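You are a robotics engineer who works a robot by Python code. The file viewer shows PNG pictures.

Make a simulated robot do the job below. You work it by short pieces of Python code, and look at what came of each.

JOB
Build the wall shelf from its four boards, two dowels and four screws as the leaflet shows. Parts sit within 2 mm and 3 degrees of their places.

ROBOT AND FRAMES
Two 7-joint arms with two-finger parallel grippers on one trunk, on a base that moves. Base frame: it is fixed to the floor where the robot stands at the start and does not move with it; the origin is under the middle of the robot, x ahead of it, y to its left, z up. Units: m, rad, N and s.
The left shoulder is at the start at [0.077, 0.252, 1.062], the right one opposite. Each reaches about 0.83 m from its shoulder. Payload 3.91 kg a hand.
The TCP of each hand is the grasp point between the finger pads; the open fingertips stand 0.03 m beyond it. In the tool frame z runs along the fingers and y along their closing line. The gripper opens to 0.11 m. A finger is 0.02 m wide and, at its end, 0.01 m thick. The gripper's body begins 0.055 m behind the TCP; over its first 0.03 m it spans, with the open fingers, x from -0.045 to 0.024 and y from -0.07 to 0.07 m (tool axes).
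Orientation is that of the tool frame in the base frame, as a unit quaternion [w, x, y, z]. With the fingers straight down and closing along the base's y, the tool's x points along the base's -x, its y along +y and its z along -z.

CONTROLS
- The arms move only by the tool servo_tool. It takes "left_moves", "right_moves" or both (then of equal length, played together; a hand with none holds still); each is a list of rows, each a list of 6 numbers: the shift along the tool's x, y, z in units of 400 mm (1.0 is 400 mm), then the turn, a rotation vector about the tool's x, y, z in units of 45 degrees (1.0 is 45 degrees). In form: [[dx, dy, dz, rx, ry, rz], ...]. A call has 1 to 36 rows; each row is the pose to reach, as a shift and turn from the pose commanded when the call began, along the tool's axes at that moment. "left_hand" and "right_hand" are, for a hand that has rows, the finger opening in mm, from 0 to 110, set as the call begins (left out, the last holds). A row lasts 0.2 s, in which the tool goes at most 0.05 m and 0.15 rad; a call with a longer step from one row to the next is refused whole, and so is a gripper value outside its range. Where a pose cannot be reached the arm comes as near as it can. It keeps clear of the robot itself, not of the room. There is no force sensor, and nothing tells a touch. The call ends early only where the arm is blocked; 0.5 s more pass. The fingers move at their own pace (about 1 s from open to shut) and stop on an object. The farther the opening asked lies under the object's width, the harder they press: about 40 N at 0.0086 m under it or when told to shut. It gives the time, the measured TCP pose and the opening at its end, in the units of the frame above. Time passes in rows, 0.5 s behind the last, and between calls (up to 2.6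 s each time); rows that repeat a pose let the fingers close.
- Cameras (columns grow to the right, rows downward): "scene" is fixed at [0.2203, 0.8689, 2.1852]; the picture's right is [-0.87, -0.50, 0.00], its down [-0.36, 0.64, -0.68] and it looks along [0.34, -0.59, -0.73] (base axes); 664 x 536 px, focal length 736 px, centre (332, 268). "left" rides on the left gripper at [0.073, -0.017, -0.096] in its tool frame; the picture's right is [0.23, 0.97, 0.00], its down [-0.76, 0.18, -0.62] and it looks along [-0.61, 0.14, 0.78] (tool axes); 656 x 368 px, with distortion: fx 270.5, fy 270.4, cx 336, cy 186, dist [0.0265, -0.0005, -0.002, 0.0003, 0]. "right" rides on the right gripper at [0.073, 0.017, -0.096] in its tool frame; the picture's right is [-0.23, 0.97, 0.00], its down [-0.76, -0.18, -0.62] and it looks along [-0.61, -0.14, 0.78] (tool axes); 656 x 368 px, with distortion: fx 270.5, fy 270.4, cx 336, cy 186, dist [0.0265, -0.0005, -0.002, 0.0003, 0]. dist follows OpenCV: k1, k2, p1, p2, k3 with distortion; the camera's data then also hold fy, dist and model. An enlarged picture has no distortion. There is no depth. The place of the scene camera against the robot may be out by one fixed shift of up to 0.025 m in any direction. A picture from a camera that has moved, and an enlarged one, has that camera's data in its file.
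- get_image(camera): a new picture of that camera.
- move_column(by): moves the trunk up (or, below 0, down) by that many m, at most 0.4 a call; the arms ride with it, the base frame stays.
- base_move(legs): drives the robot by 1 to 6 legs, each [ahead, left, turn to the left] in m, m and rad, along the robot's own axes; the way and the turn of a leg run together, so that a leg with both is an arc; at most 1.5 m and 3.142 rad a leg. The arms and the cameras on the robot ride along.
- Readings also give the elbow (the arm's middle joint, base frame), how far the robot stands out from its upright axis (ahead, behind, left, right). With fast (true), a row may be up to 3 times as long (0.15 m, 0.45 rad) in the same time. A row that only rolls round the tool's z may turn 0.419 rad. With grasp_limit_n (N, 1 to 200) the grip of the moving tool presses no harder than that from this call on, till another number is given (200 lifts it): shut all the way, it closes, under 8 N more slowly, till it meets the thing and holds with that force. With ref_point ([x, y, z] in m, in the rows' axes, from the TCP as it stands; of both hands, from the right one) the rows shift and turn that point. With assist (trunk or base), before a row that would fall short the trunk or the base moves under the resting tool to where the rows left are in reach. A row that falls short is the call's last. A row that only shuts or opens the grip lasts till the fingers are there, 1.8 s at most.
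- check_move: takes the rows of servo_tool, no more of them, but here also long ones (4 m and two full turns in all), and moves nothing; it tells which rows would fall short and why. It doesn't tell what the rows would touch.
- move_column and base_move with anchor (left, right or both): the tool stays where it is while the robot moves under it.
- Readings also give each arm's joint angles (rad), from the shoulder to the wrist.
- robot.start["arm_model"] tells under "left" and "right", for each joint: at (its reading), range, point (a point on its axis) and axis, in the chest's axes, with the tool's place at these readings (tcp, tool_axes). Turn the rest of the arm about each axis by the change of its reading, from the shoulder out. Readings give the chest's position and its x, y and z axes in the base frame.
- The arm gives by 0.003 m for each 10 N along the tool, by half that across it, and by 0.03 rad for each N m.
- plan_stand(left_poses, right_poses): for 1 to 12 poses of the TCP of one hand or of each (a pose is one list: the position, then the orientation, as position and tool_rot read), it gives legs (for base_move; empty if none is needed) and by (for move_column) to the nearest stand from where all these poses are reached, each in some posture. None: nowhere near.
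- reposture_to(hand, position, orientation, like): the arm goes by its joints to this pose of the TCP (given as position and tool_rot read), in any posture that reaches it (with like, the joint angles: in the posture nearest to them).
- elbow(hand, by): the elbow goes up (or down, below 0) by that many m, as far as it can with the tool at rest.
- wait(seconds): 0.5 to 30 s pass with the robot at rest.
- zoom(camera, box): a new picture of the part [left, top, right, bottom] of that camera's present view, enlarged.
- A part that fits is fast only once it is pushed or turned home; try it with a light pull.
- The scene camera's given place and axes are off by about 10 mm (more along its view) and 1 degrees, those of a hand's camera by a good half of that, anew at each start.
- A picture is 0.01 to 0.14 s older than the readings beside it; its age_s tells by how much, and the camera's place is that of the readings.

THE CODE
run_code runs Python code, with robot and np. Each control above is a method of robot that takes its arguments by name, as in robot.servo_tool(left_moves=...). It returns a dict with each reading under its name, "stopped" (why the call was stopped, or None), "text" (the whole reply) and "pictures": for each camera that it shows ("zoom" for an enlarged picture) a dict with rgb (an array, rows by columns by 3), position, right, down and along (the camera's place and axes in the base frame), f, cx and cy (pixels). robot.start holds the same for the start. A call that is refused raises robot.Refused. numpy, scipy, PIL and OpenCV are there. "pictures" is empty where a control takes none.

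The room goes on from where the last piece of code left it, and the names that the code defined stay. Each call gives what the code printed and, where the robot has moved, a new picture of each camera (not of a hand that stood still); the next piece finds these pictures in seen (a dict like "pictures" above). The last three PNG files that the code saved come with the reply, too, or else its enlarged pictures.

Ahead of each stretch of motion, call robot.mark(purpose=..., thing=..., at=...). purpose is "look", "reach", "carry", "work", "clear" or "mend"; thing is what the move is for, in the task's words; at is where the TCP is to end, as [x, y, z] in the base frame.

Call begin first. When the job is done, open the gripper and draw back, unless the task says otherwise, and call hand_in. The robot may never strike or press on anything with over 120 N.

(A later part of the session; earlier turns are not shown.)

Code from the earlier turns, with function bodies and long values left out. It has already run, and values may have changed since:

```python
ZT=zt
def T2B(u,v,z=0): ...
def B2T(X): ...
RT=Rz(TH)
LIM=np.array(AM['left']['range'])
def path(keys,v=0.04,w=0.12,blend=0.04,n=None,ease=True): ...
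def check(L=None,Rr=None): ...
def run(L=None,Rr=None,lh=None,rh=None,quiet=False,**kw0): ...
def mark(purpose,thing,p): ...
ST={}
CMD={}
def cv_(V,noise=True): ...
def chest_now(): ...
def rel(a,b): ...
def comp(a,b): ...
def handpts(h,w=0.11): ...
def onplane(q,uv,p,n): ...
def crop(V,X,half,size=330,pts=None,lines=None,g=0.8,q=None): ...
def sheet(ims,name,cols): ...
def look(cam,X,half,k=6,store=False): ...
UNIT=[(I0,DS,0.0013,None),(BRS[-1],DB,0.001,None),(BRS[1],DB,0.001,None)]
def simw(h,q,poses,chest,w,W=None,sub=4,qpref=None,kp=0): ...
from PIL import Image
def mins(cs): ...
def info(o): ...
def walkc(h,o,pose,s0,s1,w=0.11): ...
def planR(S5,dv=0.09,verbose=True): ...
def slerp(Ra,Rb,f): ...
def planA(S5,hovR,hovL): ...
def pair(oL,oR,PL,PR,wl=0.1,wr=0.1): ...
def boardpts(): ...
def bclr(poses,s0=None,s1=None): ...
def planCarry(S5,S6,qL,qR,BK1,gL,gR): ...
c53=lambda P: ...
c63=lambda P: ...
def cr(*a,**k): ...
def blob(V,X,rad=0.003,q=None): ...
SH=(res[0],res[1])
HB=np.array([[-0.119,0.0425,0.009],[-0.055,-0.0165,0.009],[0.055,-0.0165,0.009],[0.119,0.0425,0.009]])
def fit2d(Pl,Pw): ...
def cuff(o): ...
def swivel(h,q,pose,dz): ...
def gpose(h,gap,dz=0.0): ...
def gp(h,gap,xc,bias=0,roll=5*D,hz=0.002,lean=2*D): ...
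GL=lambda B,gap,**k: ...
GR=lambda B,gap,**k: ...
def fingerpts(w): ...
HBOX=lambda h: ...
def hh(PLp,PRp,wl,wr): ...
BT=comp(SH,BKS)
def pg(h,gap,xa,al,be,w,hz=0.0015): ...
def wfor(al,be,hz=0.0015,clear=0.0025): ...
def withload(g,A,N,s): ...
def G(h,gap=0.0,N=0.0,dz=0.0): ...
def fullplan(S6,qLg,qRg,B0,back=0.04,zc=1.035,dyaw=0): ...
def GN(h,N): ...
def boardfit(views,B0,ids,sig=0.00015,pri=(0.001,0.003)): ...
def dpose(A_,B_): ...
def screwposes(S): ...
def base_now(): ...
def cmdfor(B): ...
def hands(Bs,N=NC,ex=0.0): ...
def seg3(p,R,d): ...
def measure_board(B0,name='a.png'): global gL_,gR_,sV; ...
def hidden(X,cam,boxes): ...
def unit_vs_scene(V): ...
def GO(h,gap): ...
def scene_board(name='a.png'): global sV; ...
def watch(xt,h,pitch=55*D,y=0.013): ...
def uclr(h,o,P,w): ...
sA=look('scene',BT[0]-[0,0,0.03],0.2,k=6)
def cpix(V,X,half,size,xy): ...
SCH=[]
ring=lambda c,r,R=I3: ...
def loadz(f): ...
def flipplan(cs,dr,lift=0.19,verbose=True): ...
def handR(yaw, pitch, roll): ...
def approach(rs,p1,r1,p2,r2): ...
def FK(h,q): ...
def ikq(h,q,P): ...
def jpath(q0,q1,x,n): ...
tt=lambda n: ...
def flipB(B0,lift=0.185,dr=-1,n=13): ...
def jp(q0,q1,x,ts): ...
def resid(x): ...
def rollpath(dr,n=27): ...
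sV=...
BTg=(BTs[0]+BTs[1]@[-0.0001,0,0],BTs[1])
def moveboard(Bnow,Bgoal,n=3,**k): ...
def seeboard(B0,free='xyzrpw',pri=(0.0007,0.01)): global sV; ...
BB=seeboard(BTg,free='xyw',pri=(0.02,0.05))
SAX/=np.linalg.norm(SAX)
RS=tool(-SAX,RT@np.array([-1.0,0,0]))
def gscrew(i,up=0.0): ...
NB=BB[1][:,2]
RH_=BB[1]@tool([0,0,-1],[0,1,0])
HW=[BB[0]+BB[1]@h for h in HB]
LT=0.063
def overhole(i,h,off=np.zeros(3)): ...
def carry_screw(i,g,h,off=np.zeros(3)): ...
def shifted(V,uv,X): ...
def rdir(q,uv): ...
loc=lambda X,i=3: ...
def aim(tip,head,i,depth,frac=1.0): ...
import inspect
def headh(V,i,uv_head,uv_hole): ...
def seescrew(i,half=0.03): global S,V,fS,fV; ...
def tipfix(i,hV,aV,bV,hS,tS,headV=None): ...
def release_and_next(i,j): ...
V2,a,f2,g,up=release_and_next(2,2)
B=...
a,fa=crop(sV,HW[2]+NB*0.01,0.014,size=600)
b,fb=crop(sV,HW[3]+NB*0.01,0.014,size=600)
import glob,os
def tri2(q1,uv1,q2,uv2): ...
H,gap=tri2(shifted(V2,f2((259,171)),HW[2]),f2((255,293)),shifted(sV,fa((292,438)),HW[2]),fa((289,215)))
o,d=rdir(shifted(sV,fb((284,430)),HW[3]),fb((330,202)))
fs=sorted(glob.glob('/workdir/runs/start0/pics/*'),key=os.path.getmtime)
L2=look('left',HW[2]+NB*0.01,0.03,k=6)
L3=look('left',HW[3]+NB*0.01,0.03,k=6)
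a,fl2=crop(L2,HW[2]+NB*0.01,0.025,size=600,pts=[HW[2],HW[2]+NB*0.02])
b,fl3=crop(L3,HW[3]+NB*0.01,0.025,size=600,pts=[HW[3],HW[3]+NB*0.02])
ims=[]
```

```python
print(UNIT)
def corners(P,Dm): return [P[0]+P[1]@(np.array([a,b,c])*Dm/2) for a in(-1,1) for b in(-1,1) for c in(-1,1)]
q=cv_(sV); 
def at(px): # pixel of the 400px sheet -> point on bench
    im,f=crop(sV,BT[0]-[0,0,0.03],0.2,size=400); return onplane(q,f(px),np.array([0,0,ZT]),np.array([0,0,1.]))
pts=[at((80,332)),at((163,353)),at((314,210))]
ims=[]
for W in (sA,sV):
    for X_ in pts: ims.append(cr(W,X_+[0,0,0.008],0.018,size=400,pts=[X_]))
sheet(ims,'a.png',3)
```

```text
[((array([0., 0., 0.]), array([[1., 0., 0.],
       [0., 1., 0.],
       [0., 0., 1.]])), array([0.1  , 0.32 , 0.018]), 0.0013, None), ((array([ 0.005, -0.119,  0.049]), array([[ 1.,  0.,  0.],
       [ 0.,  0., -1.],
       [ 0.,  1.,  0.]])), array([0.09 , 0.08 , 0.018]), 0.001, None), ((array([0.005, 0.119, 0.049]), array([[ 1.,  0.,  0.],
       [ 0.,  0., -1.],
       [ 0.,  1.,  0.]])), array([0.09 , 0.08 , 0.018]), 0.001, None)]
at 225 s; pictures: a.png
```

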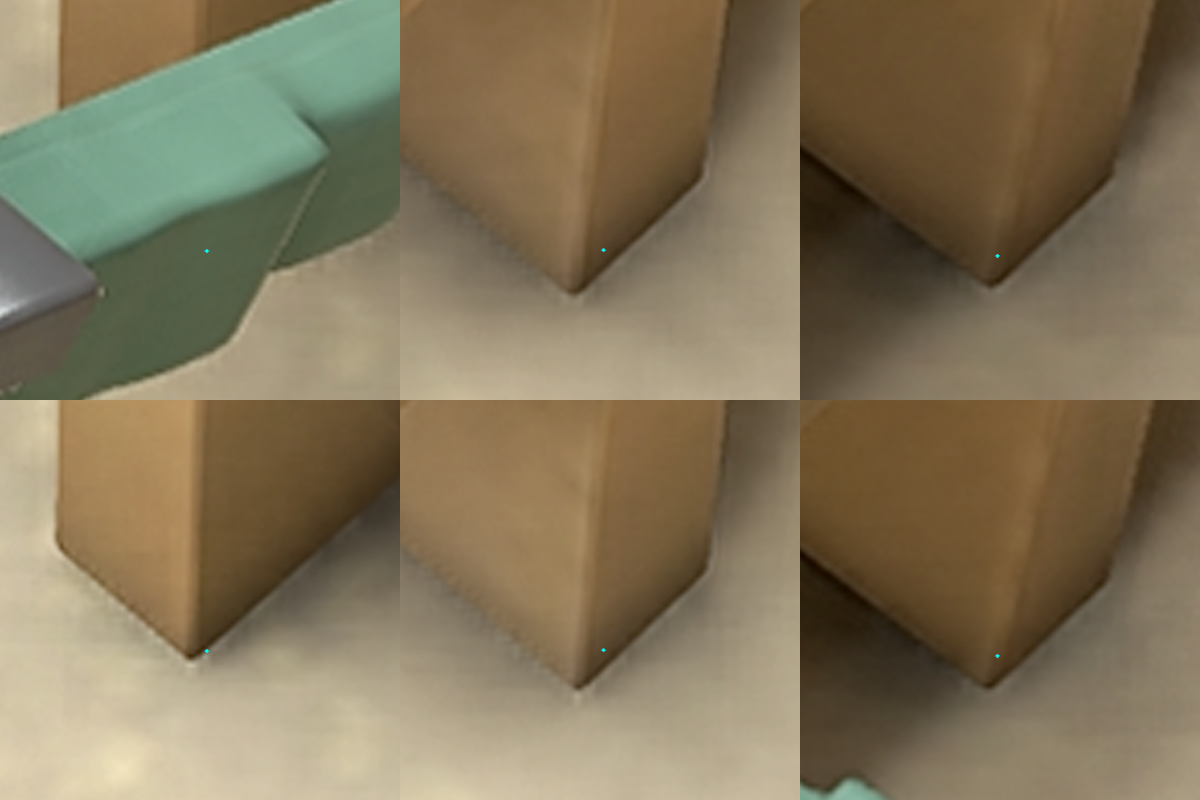

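```python
BB0=BB; HW0=list(HW); BB=B; HW=[BB[0]+BB[1]@h for h in HB]
g=gscrew(2); g=(g[0]+RT@np.array([-0.0012,-0.0003,0]),g[1])
r=run(None,path([CMD['right'],g],n=2))
r=run(None,[g]*4,rh=0,grasp_limit_n=20)
V=look('right',SCH[2],0.03,k=6)
sheet([cr(V,SCH[2],0.02,size=500,pts=[SCH[2]])],'b.png',1)
if 0.005<ST['right'][2] if False else True: pass
print(type(ST),ST.keys() if isinstance(ST,dict) else '')
```

```text
right T [ 0.6959 -0.3775  0.8662] err mm [ 1.8  0.6 -1.8] deg [0.07 0.05 0.13] w 0.0202 q [1.278, 1.667, -1.587, 1.967, 1.429, -1.051, 0.56] elb [ 0.473 -0.5    1.223]
right T [ 0.6964 -0.3773  0.8667] err mm [ 2.3  0.8 -1.3] deg [0.07 0.05 0.13] w 0.0063 q [1.278, 1.669, -1.585, 1.969, 1.429, -1.052, 0.559] elb [ 0.477 -0.501  1.223]
<class 'dict'> dict_keys(['stopped', 'clock', 'left_position', 'left_tool_rot', 'left_width', 'left_joint angles', 'left_elbow', 'right_position', 'right_tool_rot', 'right_width', 'right_joint angles', 'right_elbow', 'trunk travel left (down, up)', 'robot x, y, heading', 'stands out', 'chest position', 'chest axes', 'arm_model', "left joints allow a turn about the tool's z of", "right joints allow a turn about the tool's z of", 'stopped in leg 1', 'cut short'])
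at 227 s; pictures: scene, right, b.png
```

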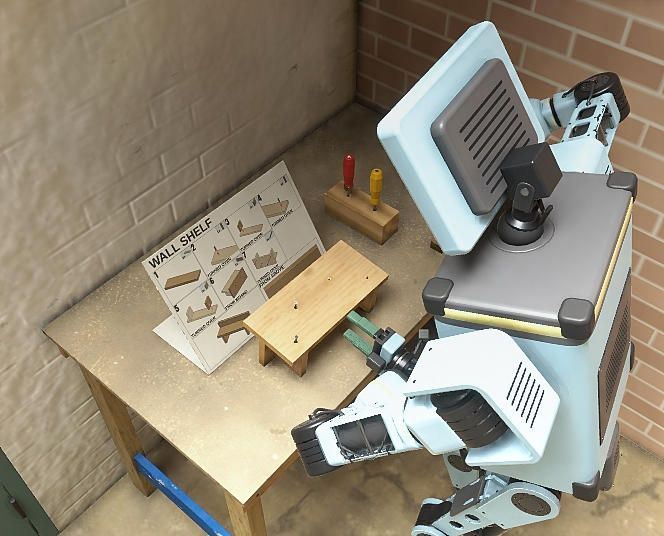

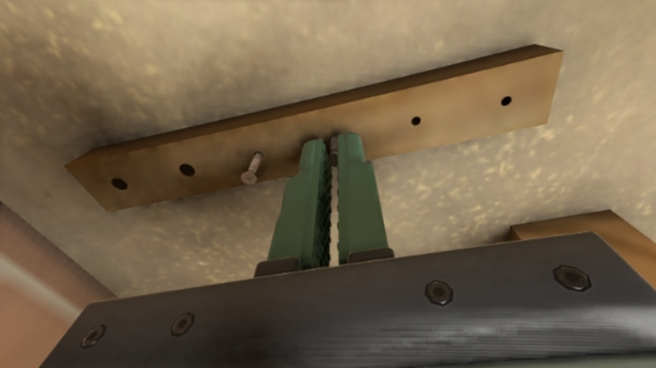

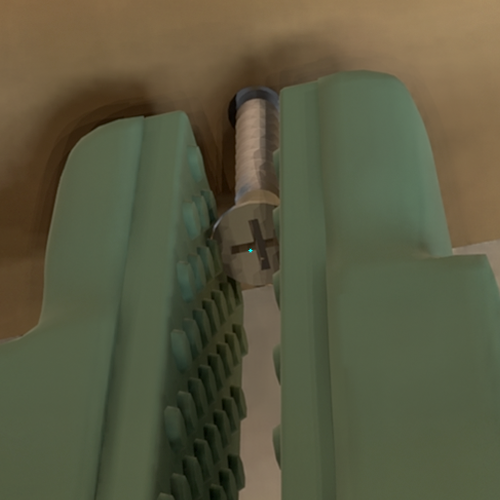

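```python
off=RT@np.array([-0.0002,-0.0008,0.0])
P=carry_screw(1,CMD['right'],0.003,off)
print(len(P),check(None,P)[:100])
mark('carry','screw',overhole(1,-0.011)[0])
r=run(None,P)
seescrew(1)
```

```text
15 every row is in reach
right T [0.7696 0.06   0.9831] err mm [ 2.6 -0.2 -0.5] deg [ 0.35 -0.14  0.07] w 0.0063 q [1.573, 0.532, -1.389, 1.911, 1.232, -1.682, 1.583] elb [ 0.72  -0.248  1.142]
at 231 s; pictures: scene, right, a.png
```

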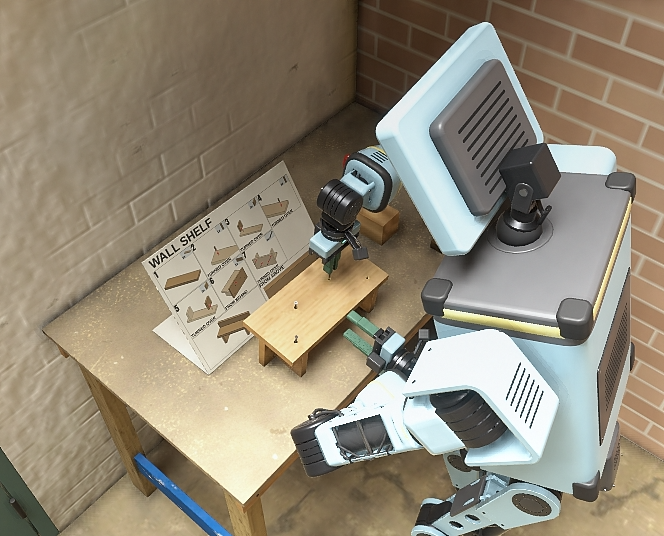

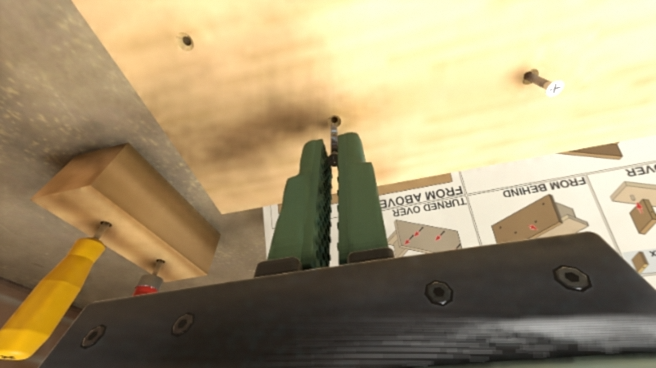

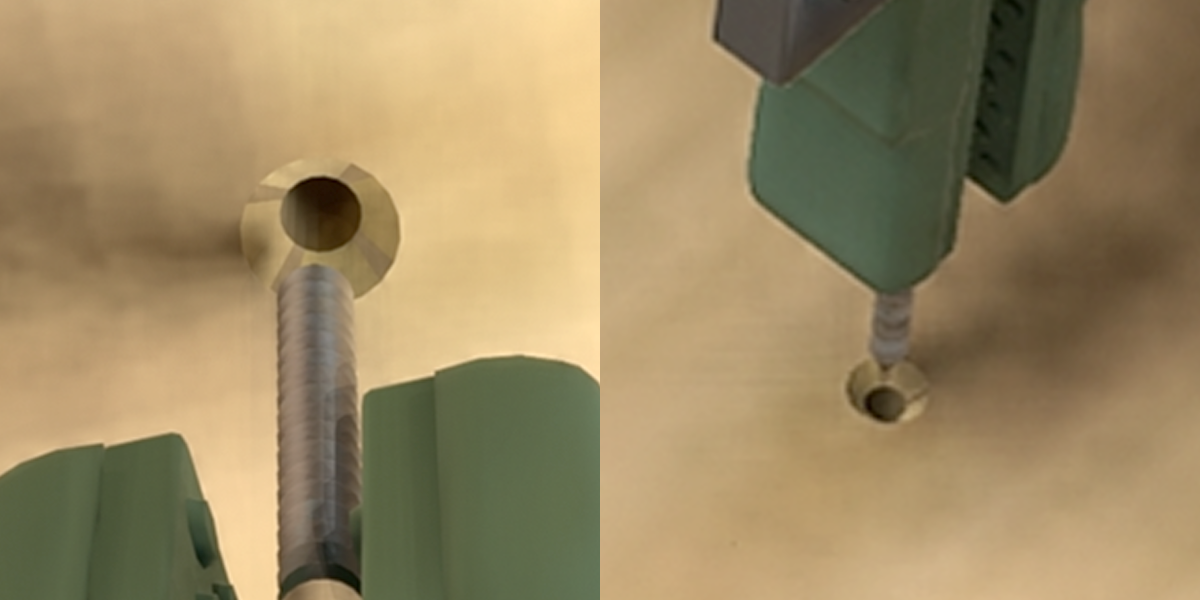

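```python
X,Y,qV,qS=tipfix(1,(320,231),(316,268),(320,580),(288,391),(287,370))
tip=(X+Y)/2
p,R=CMD['right']
d=HW[1]-NB*0.0015-tip
print(BB[1].T@d*1e3)
lat=d-NB*(d@NB)
if np.linalg.norm(lat)<0.0025:
    r=run(None,[(p+lat+NB*(d@NB)*0.45,R),(p+d,R)])
    seescrew(1)
```

```text
tip vs hole (board frame mm) [-0.39 -0.76  2.46] in tool [ 2.06 -1.39 62.67] cond 0.3946600824493548
hand px of that [315.9764 266.1629] NB lean vs plane deg 0.45943679387465464
two-ray [-0.41 -0.81  2.45] gap 0.09220314554911531 in tool [ 2.01 -1.41 62.68]
[ 0.4042  0.7846 -3.9528]
right T [0.768  0.0603 0.9779] err mm [ 1.3 -0.4 -1.7] deg [ 0.35 -0.14  0.07] w 0.0063 q [1.566, 0.532, -1.393, 1.909, 1.223, -1.677, 1.583] elb [ 0.72  -0.248  1.139]
at 232 s; pictures: scene, right, a.png
```

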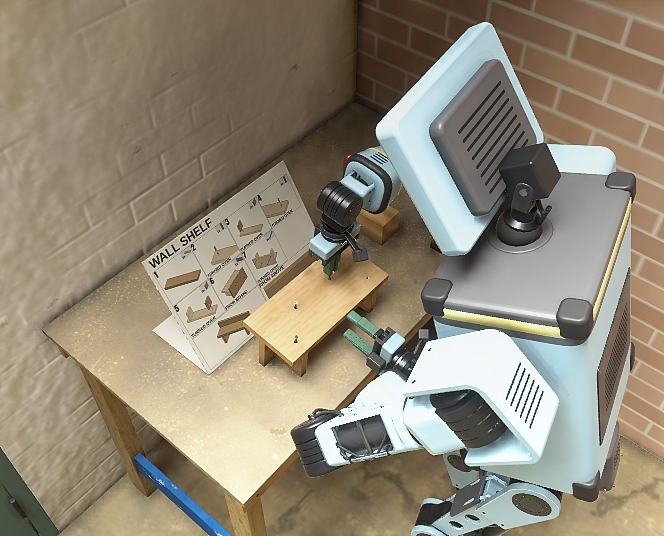

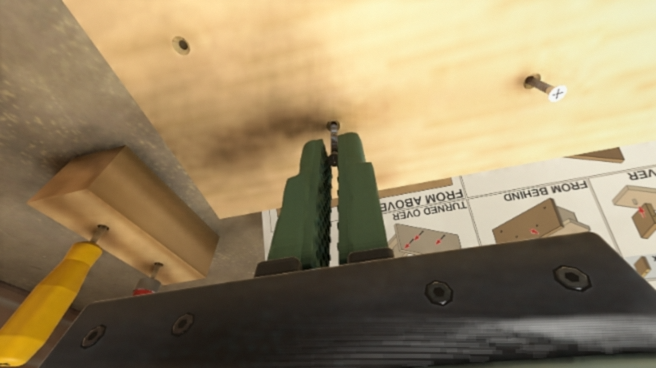

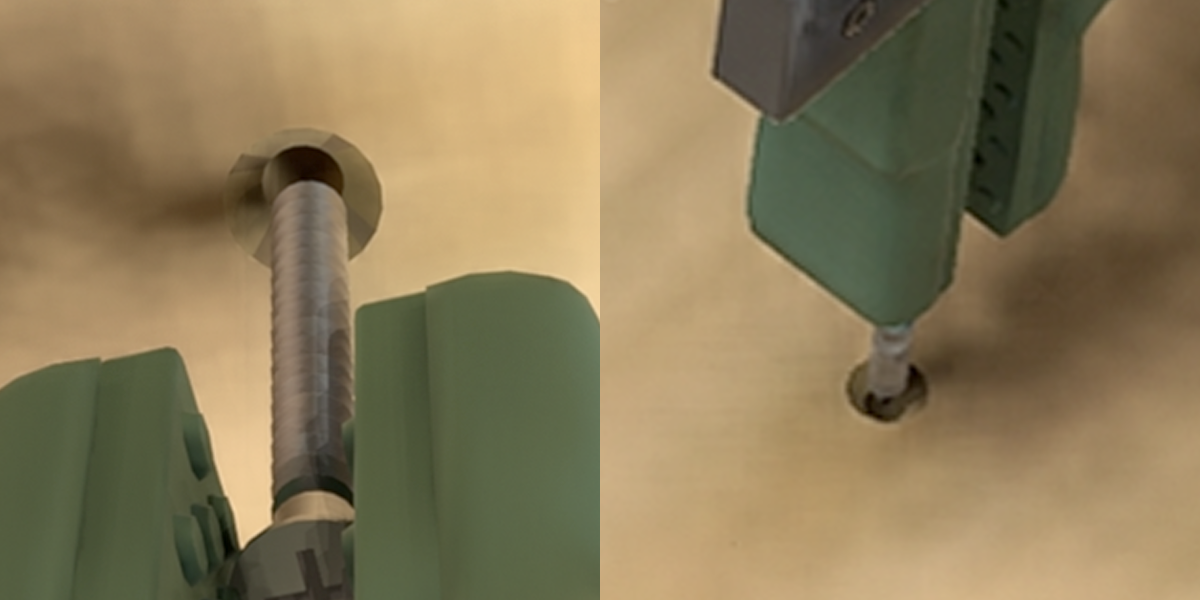

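```python
p,R=CMD['right']
c=-BB[1][:,0]*0.0005-BB[1][:,1]*0.0006
r=run(None,[(p+c-NB*0.002,R),(p+c-NB*0.0055,R),(p+c-NB*0.009,R)])
seescrew(1)
```

```text
right T [0.771  0.0595 0.969 ] err mm [ 2.6 -0.7 -1.8] deg [ 0.35 -0.14  0.07] w 0.0063 q [1.552, 0.534, -1.401, 1.901, 1.206, -1.662, 1.573] elb [ 0.716 -0.249  1.136]
at 233 s; pictures: scene, right, a.png
```

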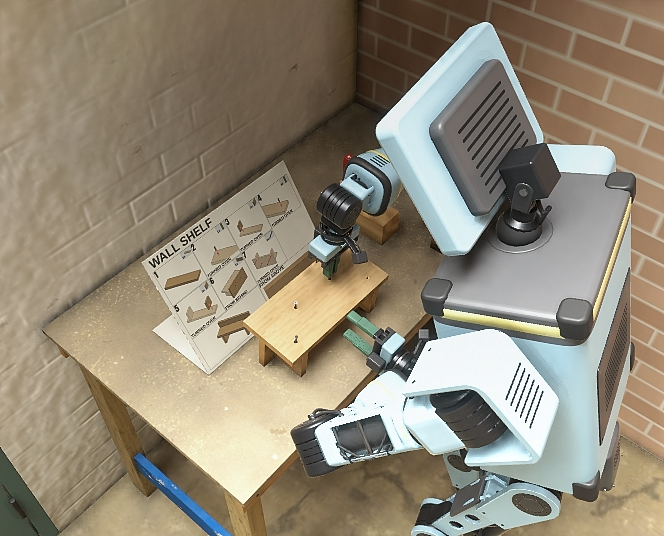

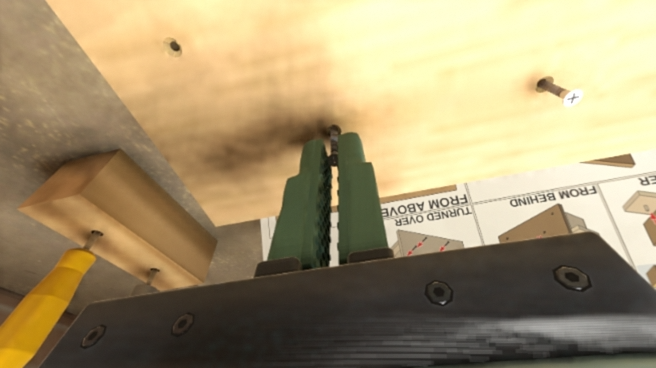

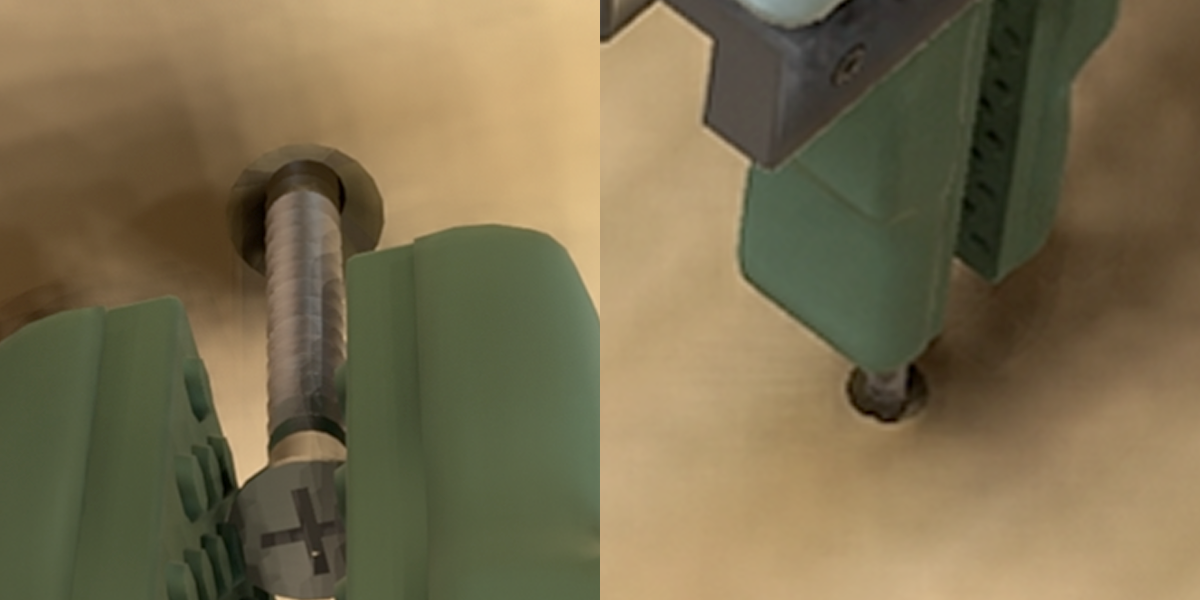

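```python
V1,a,f1,g,up=release_and_next(1,3)
K=[g,up,(np.r_[up[0][:2]*0.25+0.75*SCH[3][:2],0.985],slerp(g[1],RS,0.7)),gscrew(3,0.05),gscrew(3,0.018)]
P=path(K,v=0.044,blend=0.03)
ck=check(None,P); print(len(P),ck[:200])
o=simw('right',ST['right_joint angles'],P+[gscrew(3)],chest_now(),0.0)
ve=min(B2T(x[3][3])[1] for x in o); print(info(o),ve)
if ck.startswith('every') and ve>-0.53:
    mark('reach','screw',gscrew(3)[0])
    r=run(None,P)
    B=seeboard(BB,free='xyw',pri=(0.02,0.05))
    V=look('right',SCH[3],0.03,k=6)
    sheet([a,cr(V,SCH[3],0.03,size=500,pts=[SCH[3]]),cr(sV,(HW[2]+HW[1])/2,0.07,size=500,pts=[HW[2],HW[1],HW[2]+NB*0.02,HW[1]+NB*0.02])],'a.png',3)
```

```text
right T [0.771  0.0595 0.9689] err mm [ 2.6 -0.7 -1.9] deg [ 0.35 -0.14  0.07] w 0.0203 q [1.552, 0.534, -1.401, 1.899, 1.206, -1.662, 1.573] elb [ 0.716 -0.249  1.136]
16 every row is in reach
q [ 1.26  1.72 -1.58  1.88  1.51 -1.02  0.4 ] elb [ 0.463 -0.503  1.232] reach 0.426 err 0.0000 limmargin 0.23 -0.5052399736479063
right T [ 0.6969 -0.4245  0.8833] err mm [ 1.1 -1.3 -2.6] deg [ 0.09 -0.18  0.24] w 0.0203 q [1.278, 1.733, -1.567, 1.883, 1.522, -1.058, 0.384] elb [ 0.459 -0.502  1.238]
board vs place mm [ 0.54  0.62 -0.  ] deg [ 0.    0.   -0.26]
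at 237 s; pictures: scene, right, a.png
```

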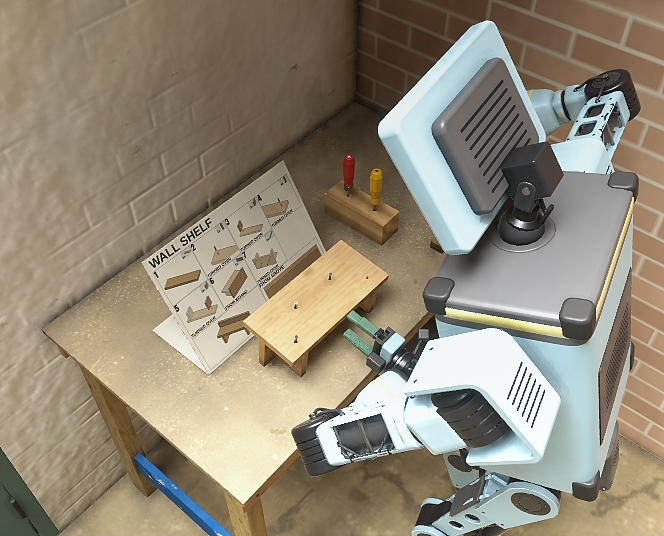

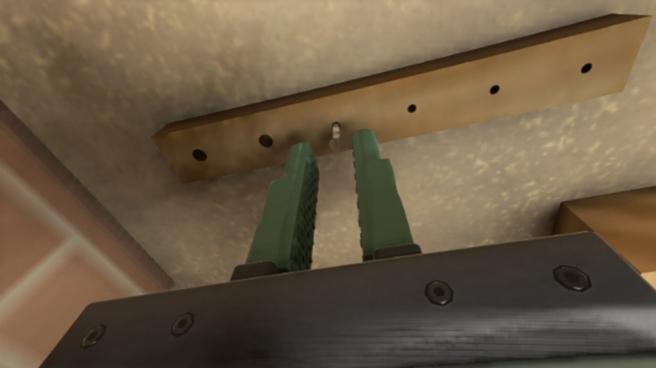

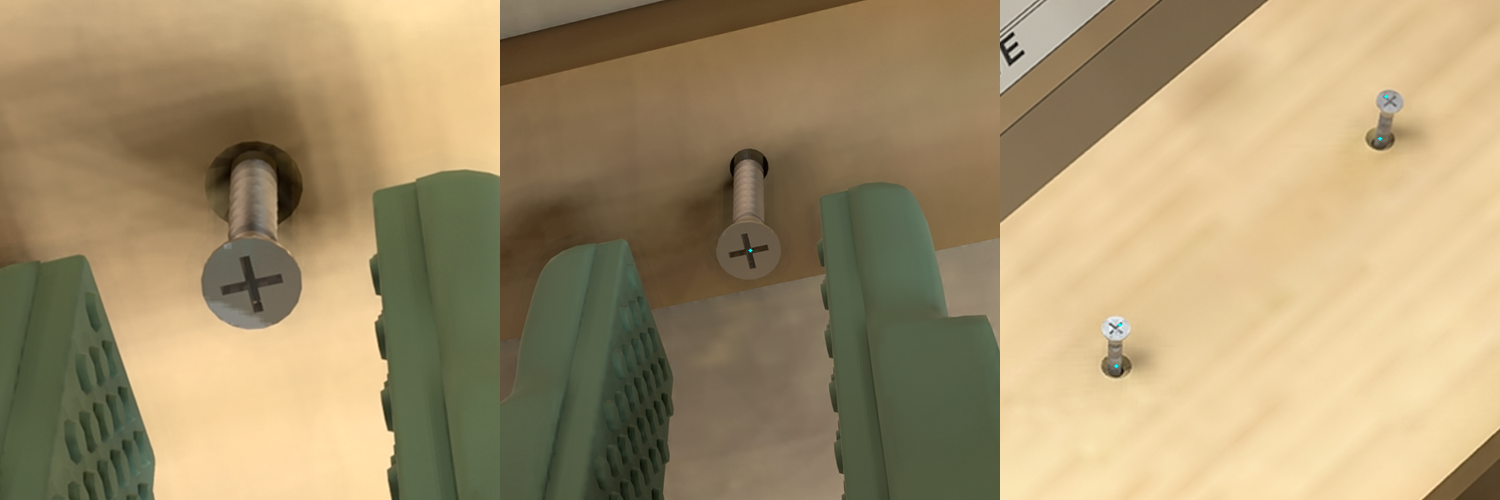

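```python
g=gscrew(3); g=(g[0]+RT@np.array([-0.0002,0.0008,0.001]),g[1])
r=run(None,path([CMD['right'],g],n=2))
r=run(None,[g]*4,rh=0,grasp_limit_n=20)
V=look('right',SCH[3],0.03,k=6)
sheet([cr(V,SCH[3],0.02,size=500,pts=[SCH[3]])],'b.png',1)
off=RT@np.array([0.0006,-0.0006,0.0])
gi=CMD['right']
K=[gi,(gi[0]+SAX*0.035,gi[1]),(np.r_[gi[0][:2]*0.8+0.2*HW[0][:2],0.985],slerp(gi[1],RH_,0.3)),((HW[0]-BB[1][:,0]*0.04)+NB*(LT+0.03),RH_),overhole(0,0.003,off)]
P=path(K,v=0.044,blend=0.03)
ck=check(None,P);print(len(P),ck[:100])
o=simw('right',ST['right_joint angles'],P,chest_now(),0.0);print(info(o))
# clearance to the parked left hand
pl=CMD['left']; hl=handpts(*pl) if False else None
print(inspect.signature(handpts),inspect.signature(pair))
print(B2T(P[-1][0]),B2T(P[-1][0]+P[-1][1]@np.array([0.073,0.017,-0.096])),B2T(pl[0]),B2T(pl[0]+pl[1]@np.array([0.073,-0.017,-0.096])))
```

```text
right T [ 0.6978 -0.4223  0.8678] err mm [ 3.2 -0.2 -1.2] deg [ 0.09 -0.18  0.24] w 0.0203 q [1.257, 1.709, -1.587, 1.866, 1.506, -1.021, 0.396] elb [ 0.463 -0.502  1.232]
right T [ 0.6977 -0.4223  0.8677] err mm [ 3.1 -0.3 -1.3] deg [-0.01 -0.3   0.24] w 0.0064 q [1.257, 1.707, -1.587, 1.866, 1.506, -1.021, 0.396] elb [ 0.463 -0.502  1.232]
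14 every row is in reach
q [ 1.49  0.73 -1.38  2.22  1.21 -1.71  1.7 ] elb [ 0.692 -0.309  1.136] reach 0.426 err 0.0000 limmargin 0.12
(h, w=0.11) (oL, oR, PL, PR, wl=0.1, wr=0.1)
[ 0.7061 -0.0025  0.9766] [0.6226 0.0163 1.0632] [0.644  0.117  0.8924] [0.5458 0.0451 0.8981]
at 240 s; pictures: scene, right, b.png
```

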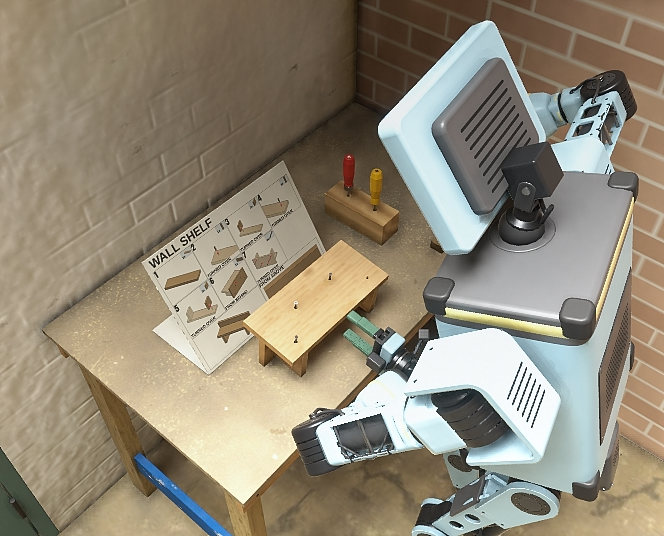

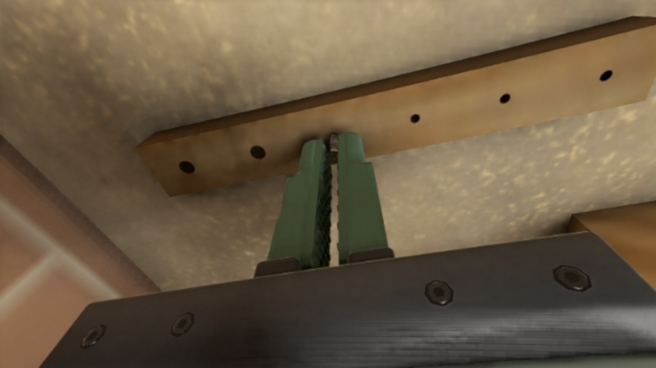

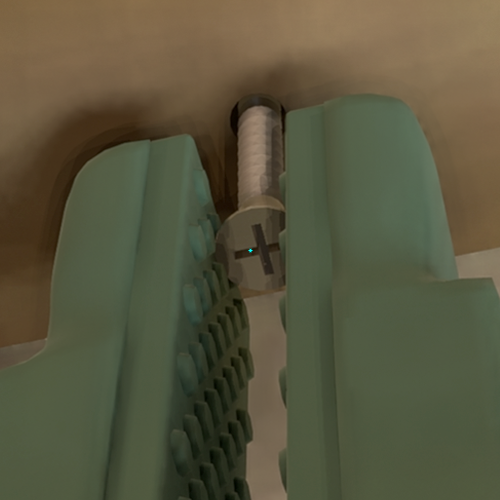

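```python
off=RT@np.array([-0.0002,-0.0016,0.0])
K[-1]=overhole(0,0.004,off)
P=path(K,v=0.044,blend=0.03)
mark('carry','screw',overhole(0,-0.011)[0])
r=run(None,P)
seescrew(0)
```

```text
right T [ 0.7076 -0.0023  0.9756] err mm [ 0.8 -0.9 -2. ] deg [ 0.22 -0.04  0.17] w 0.0064 q [1.506, 0.726, -1.382, 2.227, 1.22, -1.703, 1.698] elb [ 0.694 -0.312  1.132]
at 243 s; pictures: scene, right, a.png
```

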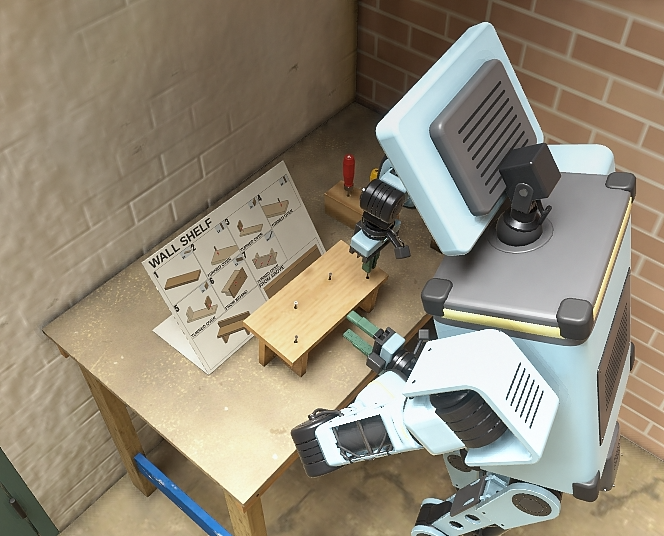

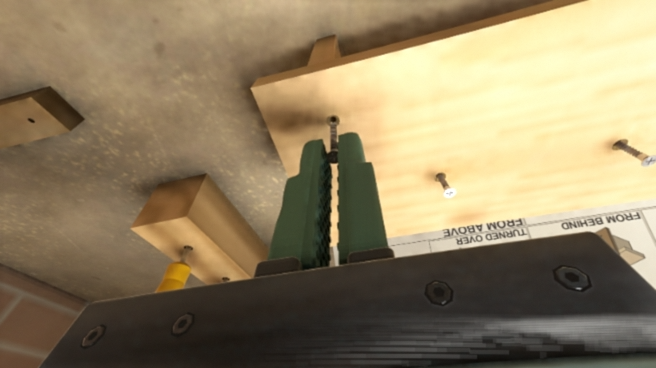

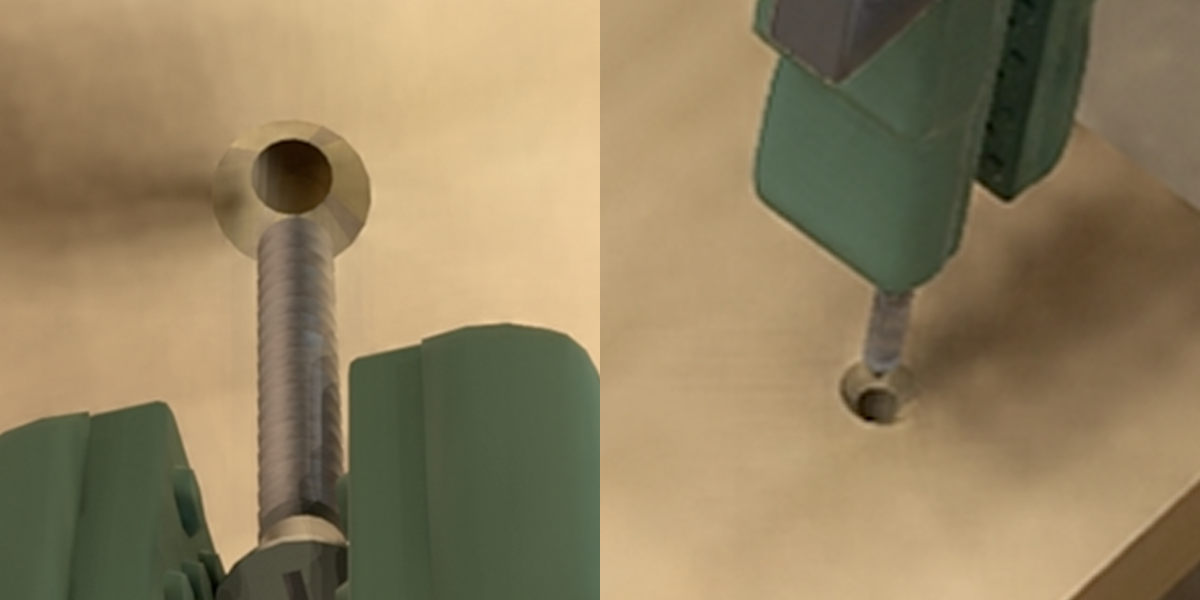

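```python
X,Y,qV,qS=tipfix(0,(292,194),(295,220),(301,525),(280,393),(279,379))
tip=(X+Y)/2
p,R=CMD['right']
d=HW[0]-NB*0.004-tip
print(BB[1].T@d*1e3)
lat=d-NB*(d@NB)
if np.linalg.norm(lat)<0.0015:
    r=run(None,[(p+lat+NB*(d@NB)*0.45,R),(p+d,R)])
    seescrew(0)
```

```text
tip vs hole (board frame mm) [ 0.08 -0.4   2.06] in tool [ 0.39 -0.95 62.84] cond 0.4318628674603636
hand px of that [294.9527 217.5973] NB lean vs plane deg 0.965939065127423
two-ray [ 0.06 -0.46  2.07] gap 0.12137880392334435 in tool [ 0.33 -0.97 62.84]
[-0.0706  0.4313 -6.067 ]
right T [ 0.7093 -0.0022  0.9718] err mm [ 2.2 -0.7  0.3] deg [ 0.22 -0.04  0.17] w 0.0064 q [1.496, 0.726, -1.388, 2.224, 1.204, -1.695, 1.695] elb [ 0.697 -0.311  1.131]
at 244 s; pictures: scene, right, a.png
```

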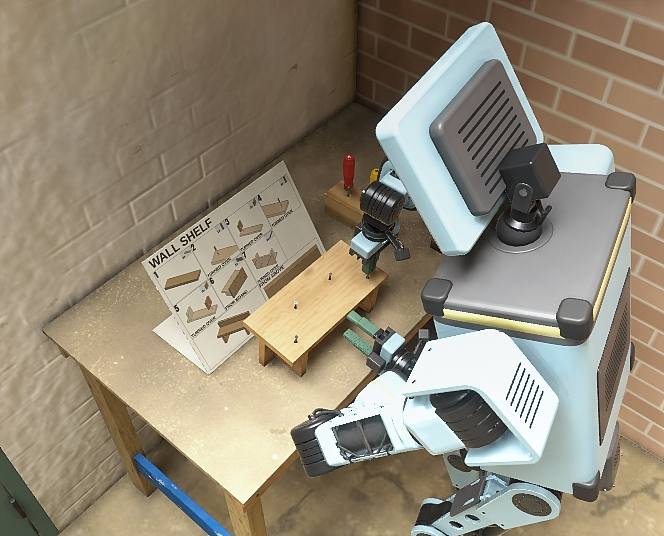

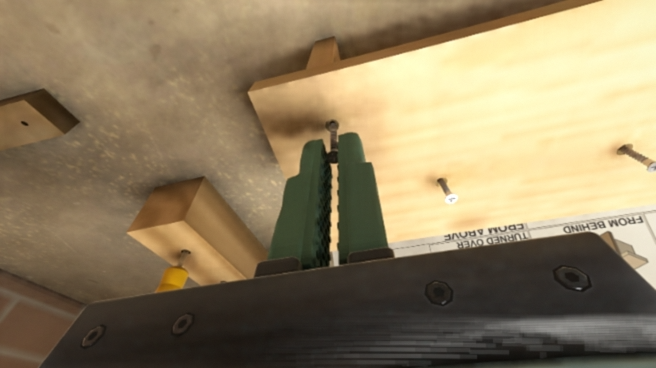

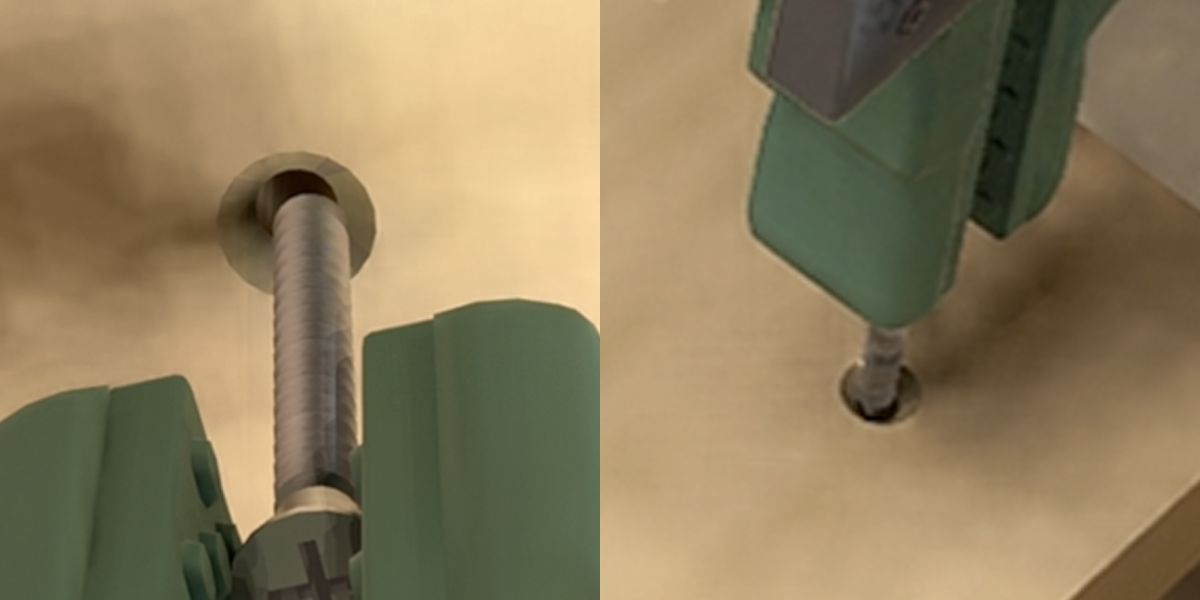

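```python
p,R=CMD['right']
c=-BB[1][:,0]*0.0008
r=run(None,[(p+c-NB*0.0015,R),(p+c-NB*0.005,R),(p+c-NB*0.009,R)])
seescrew(0)
```

```text
right T [ 0.7099 -0.0018  0.963 ] err mm [1.7 0.5 0.4] deg [ 0.22 -0.04  0.17] w 0.0064 q [1.482, 0.73, -1.398, 2.217, 1.183, -1.682, 1.688] elb [ 0.692 -0.309  1.129]
at 245 s; pictures: scene, right, a.png
```

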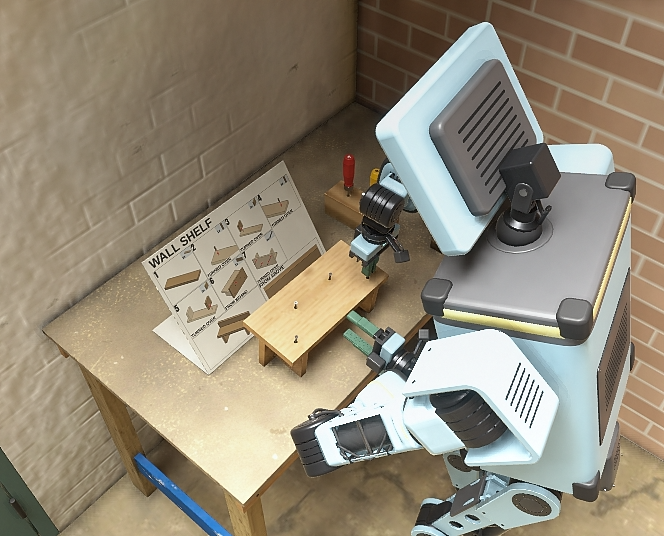

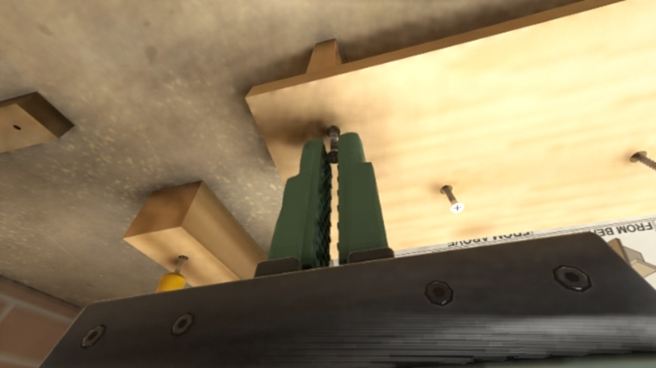

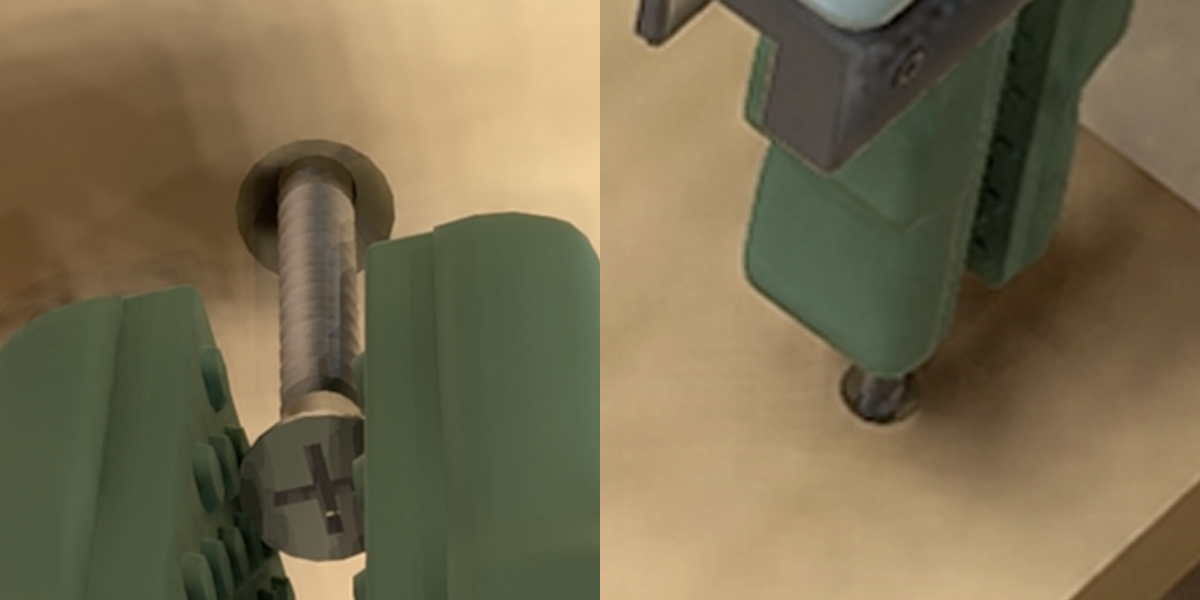

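```python
V0,a,f0,g,up=release_and_next(0,0)
B=seeboard(BB,free='xyw',pri=(0.02,0.05))
DR=T2B(0.9497,-0.2267,0.996); DY=T2B(0.8639,-0.2273,0.996)
Sd=look('scene',DR-[0,0,0.06],0.08,k=6)
sheet([a,cr(Sd,DR-[0,0,0.065],0.075,size=500),cr(Sd,DR-[0,0,0.105],0.025,size=500)],'a.png',3)
print(ST["right joints allow a turn about the tool's z of"], LIM)
```

```text
right T [ 0.7099 -0.0018  0.963 ] err mm [1.7 0.5 0.4] deg [ 0.22 -0.04  0.17] w 0.0202 q [1.482, 0.73, -1.398, 2.217, 1.183, -1.682, 1.688] elb [ 0.692 -0.309  1.129]
board vs place mm [ 0.5   0.62 -0.  ] deg [-0.    0.   -0.26]
[1.396, -4.712] [[-1.1519  2.9671]
 [-0.4014  2.5656]
 [-2.5656  2.5656]
 [ 0.0349  2.5133]
 [-2.8623  2.8623]
 [-2.0071  2.0071]
 [-3.002   3.002 ]]
at 246 s; pictures: scene, right, a.png
```

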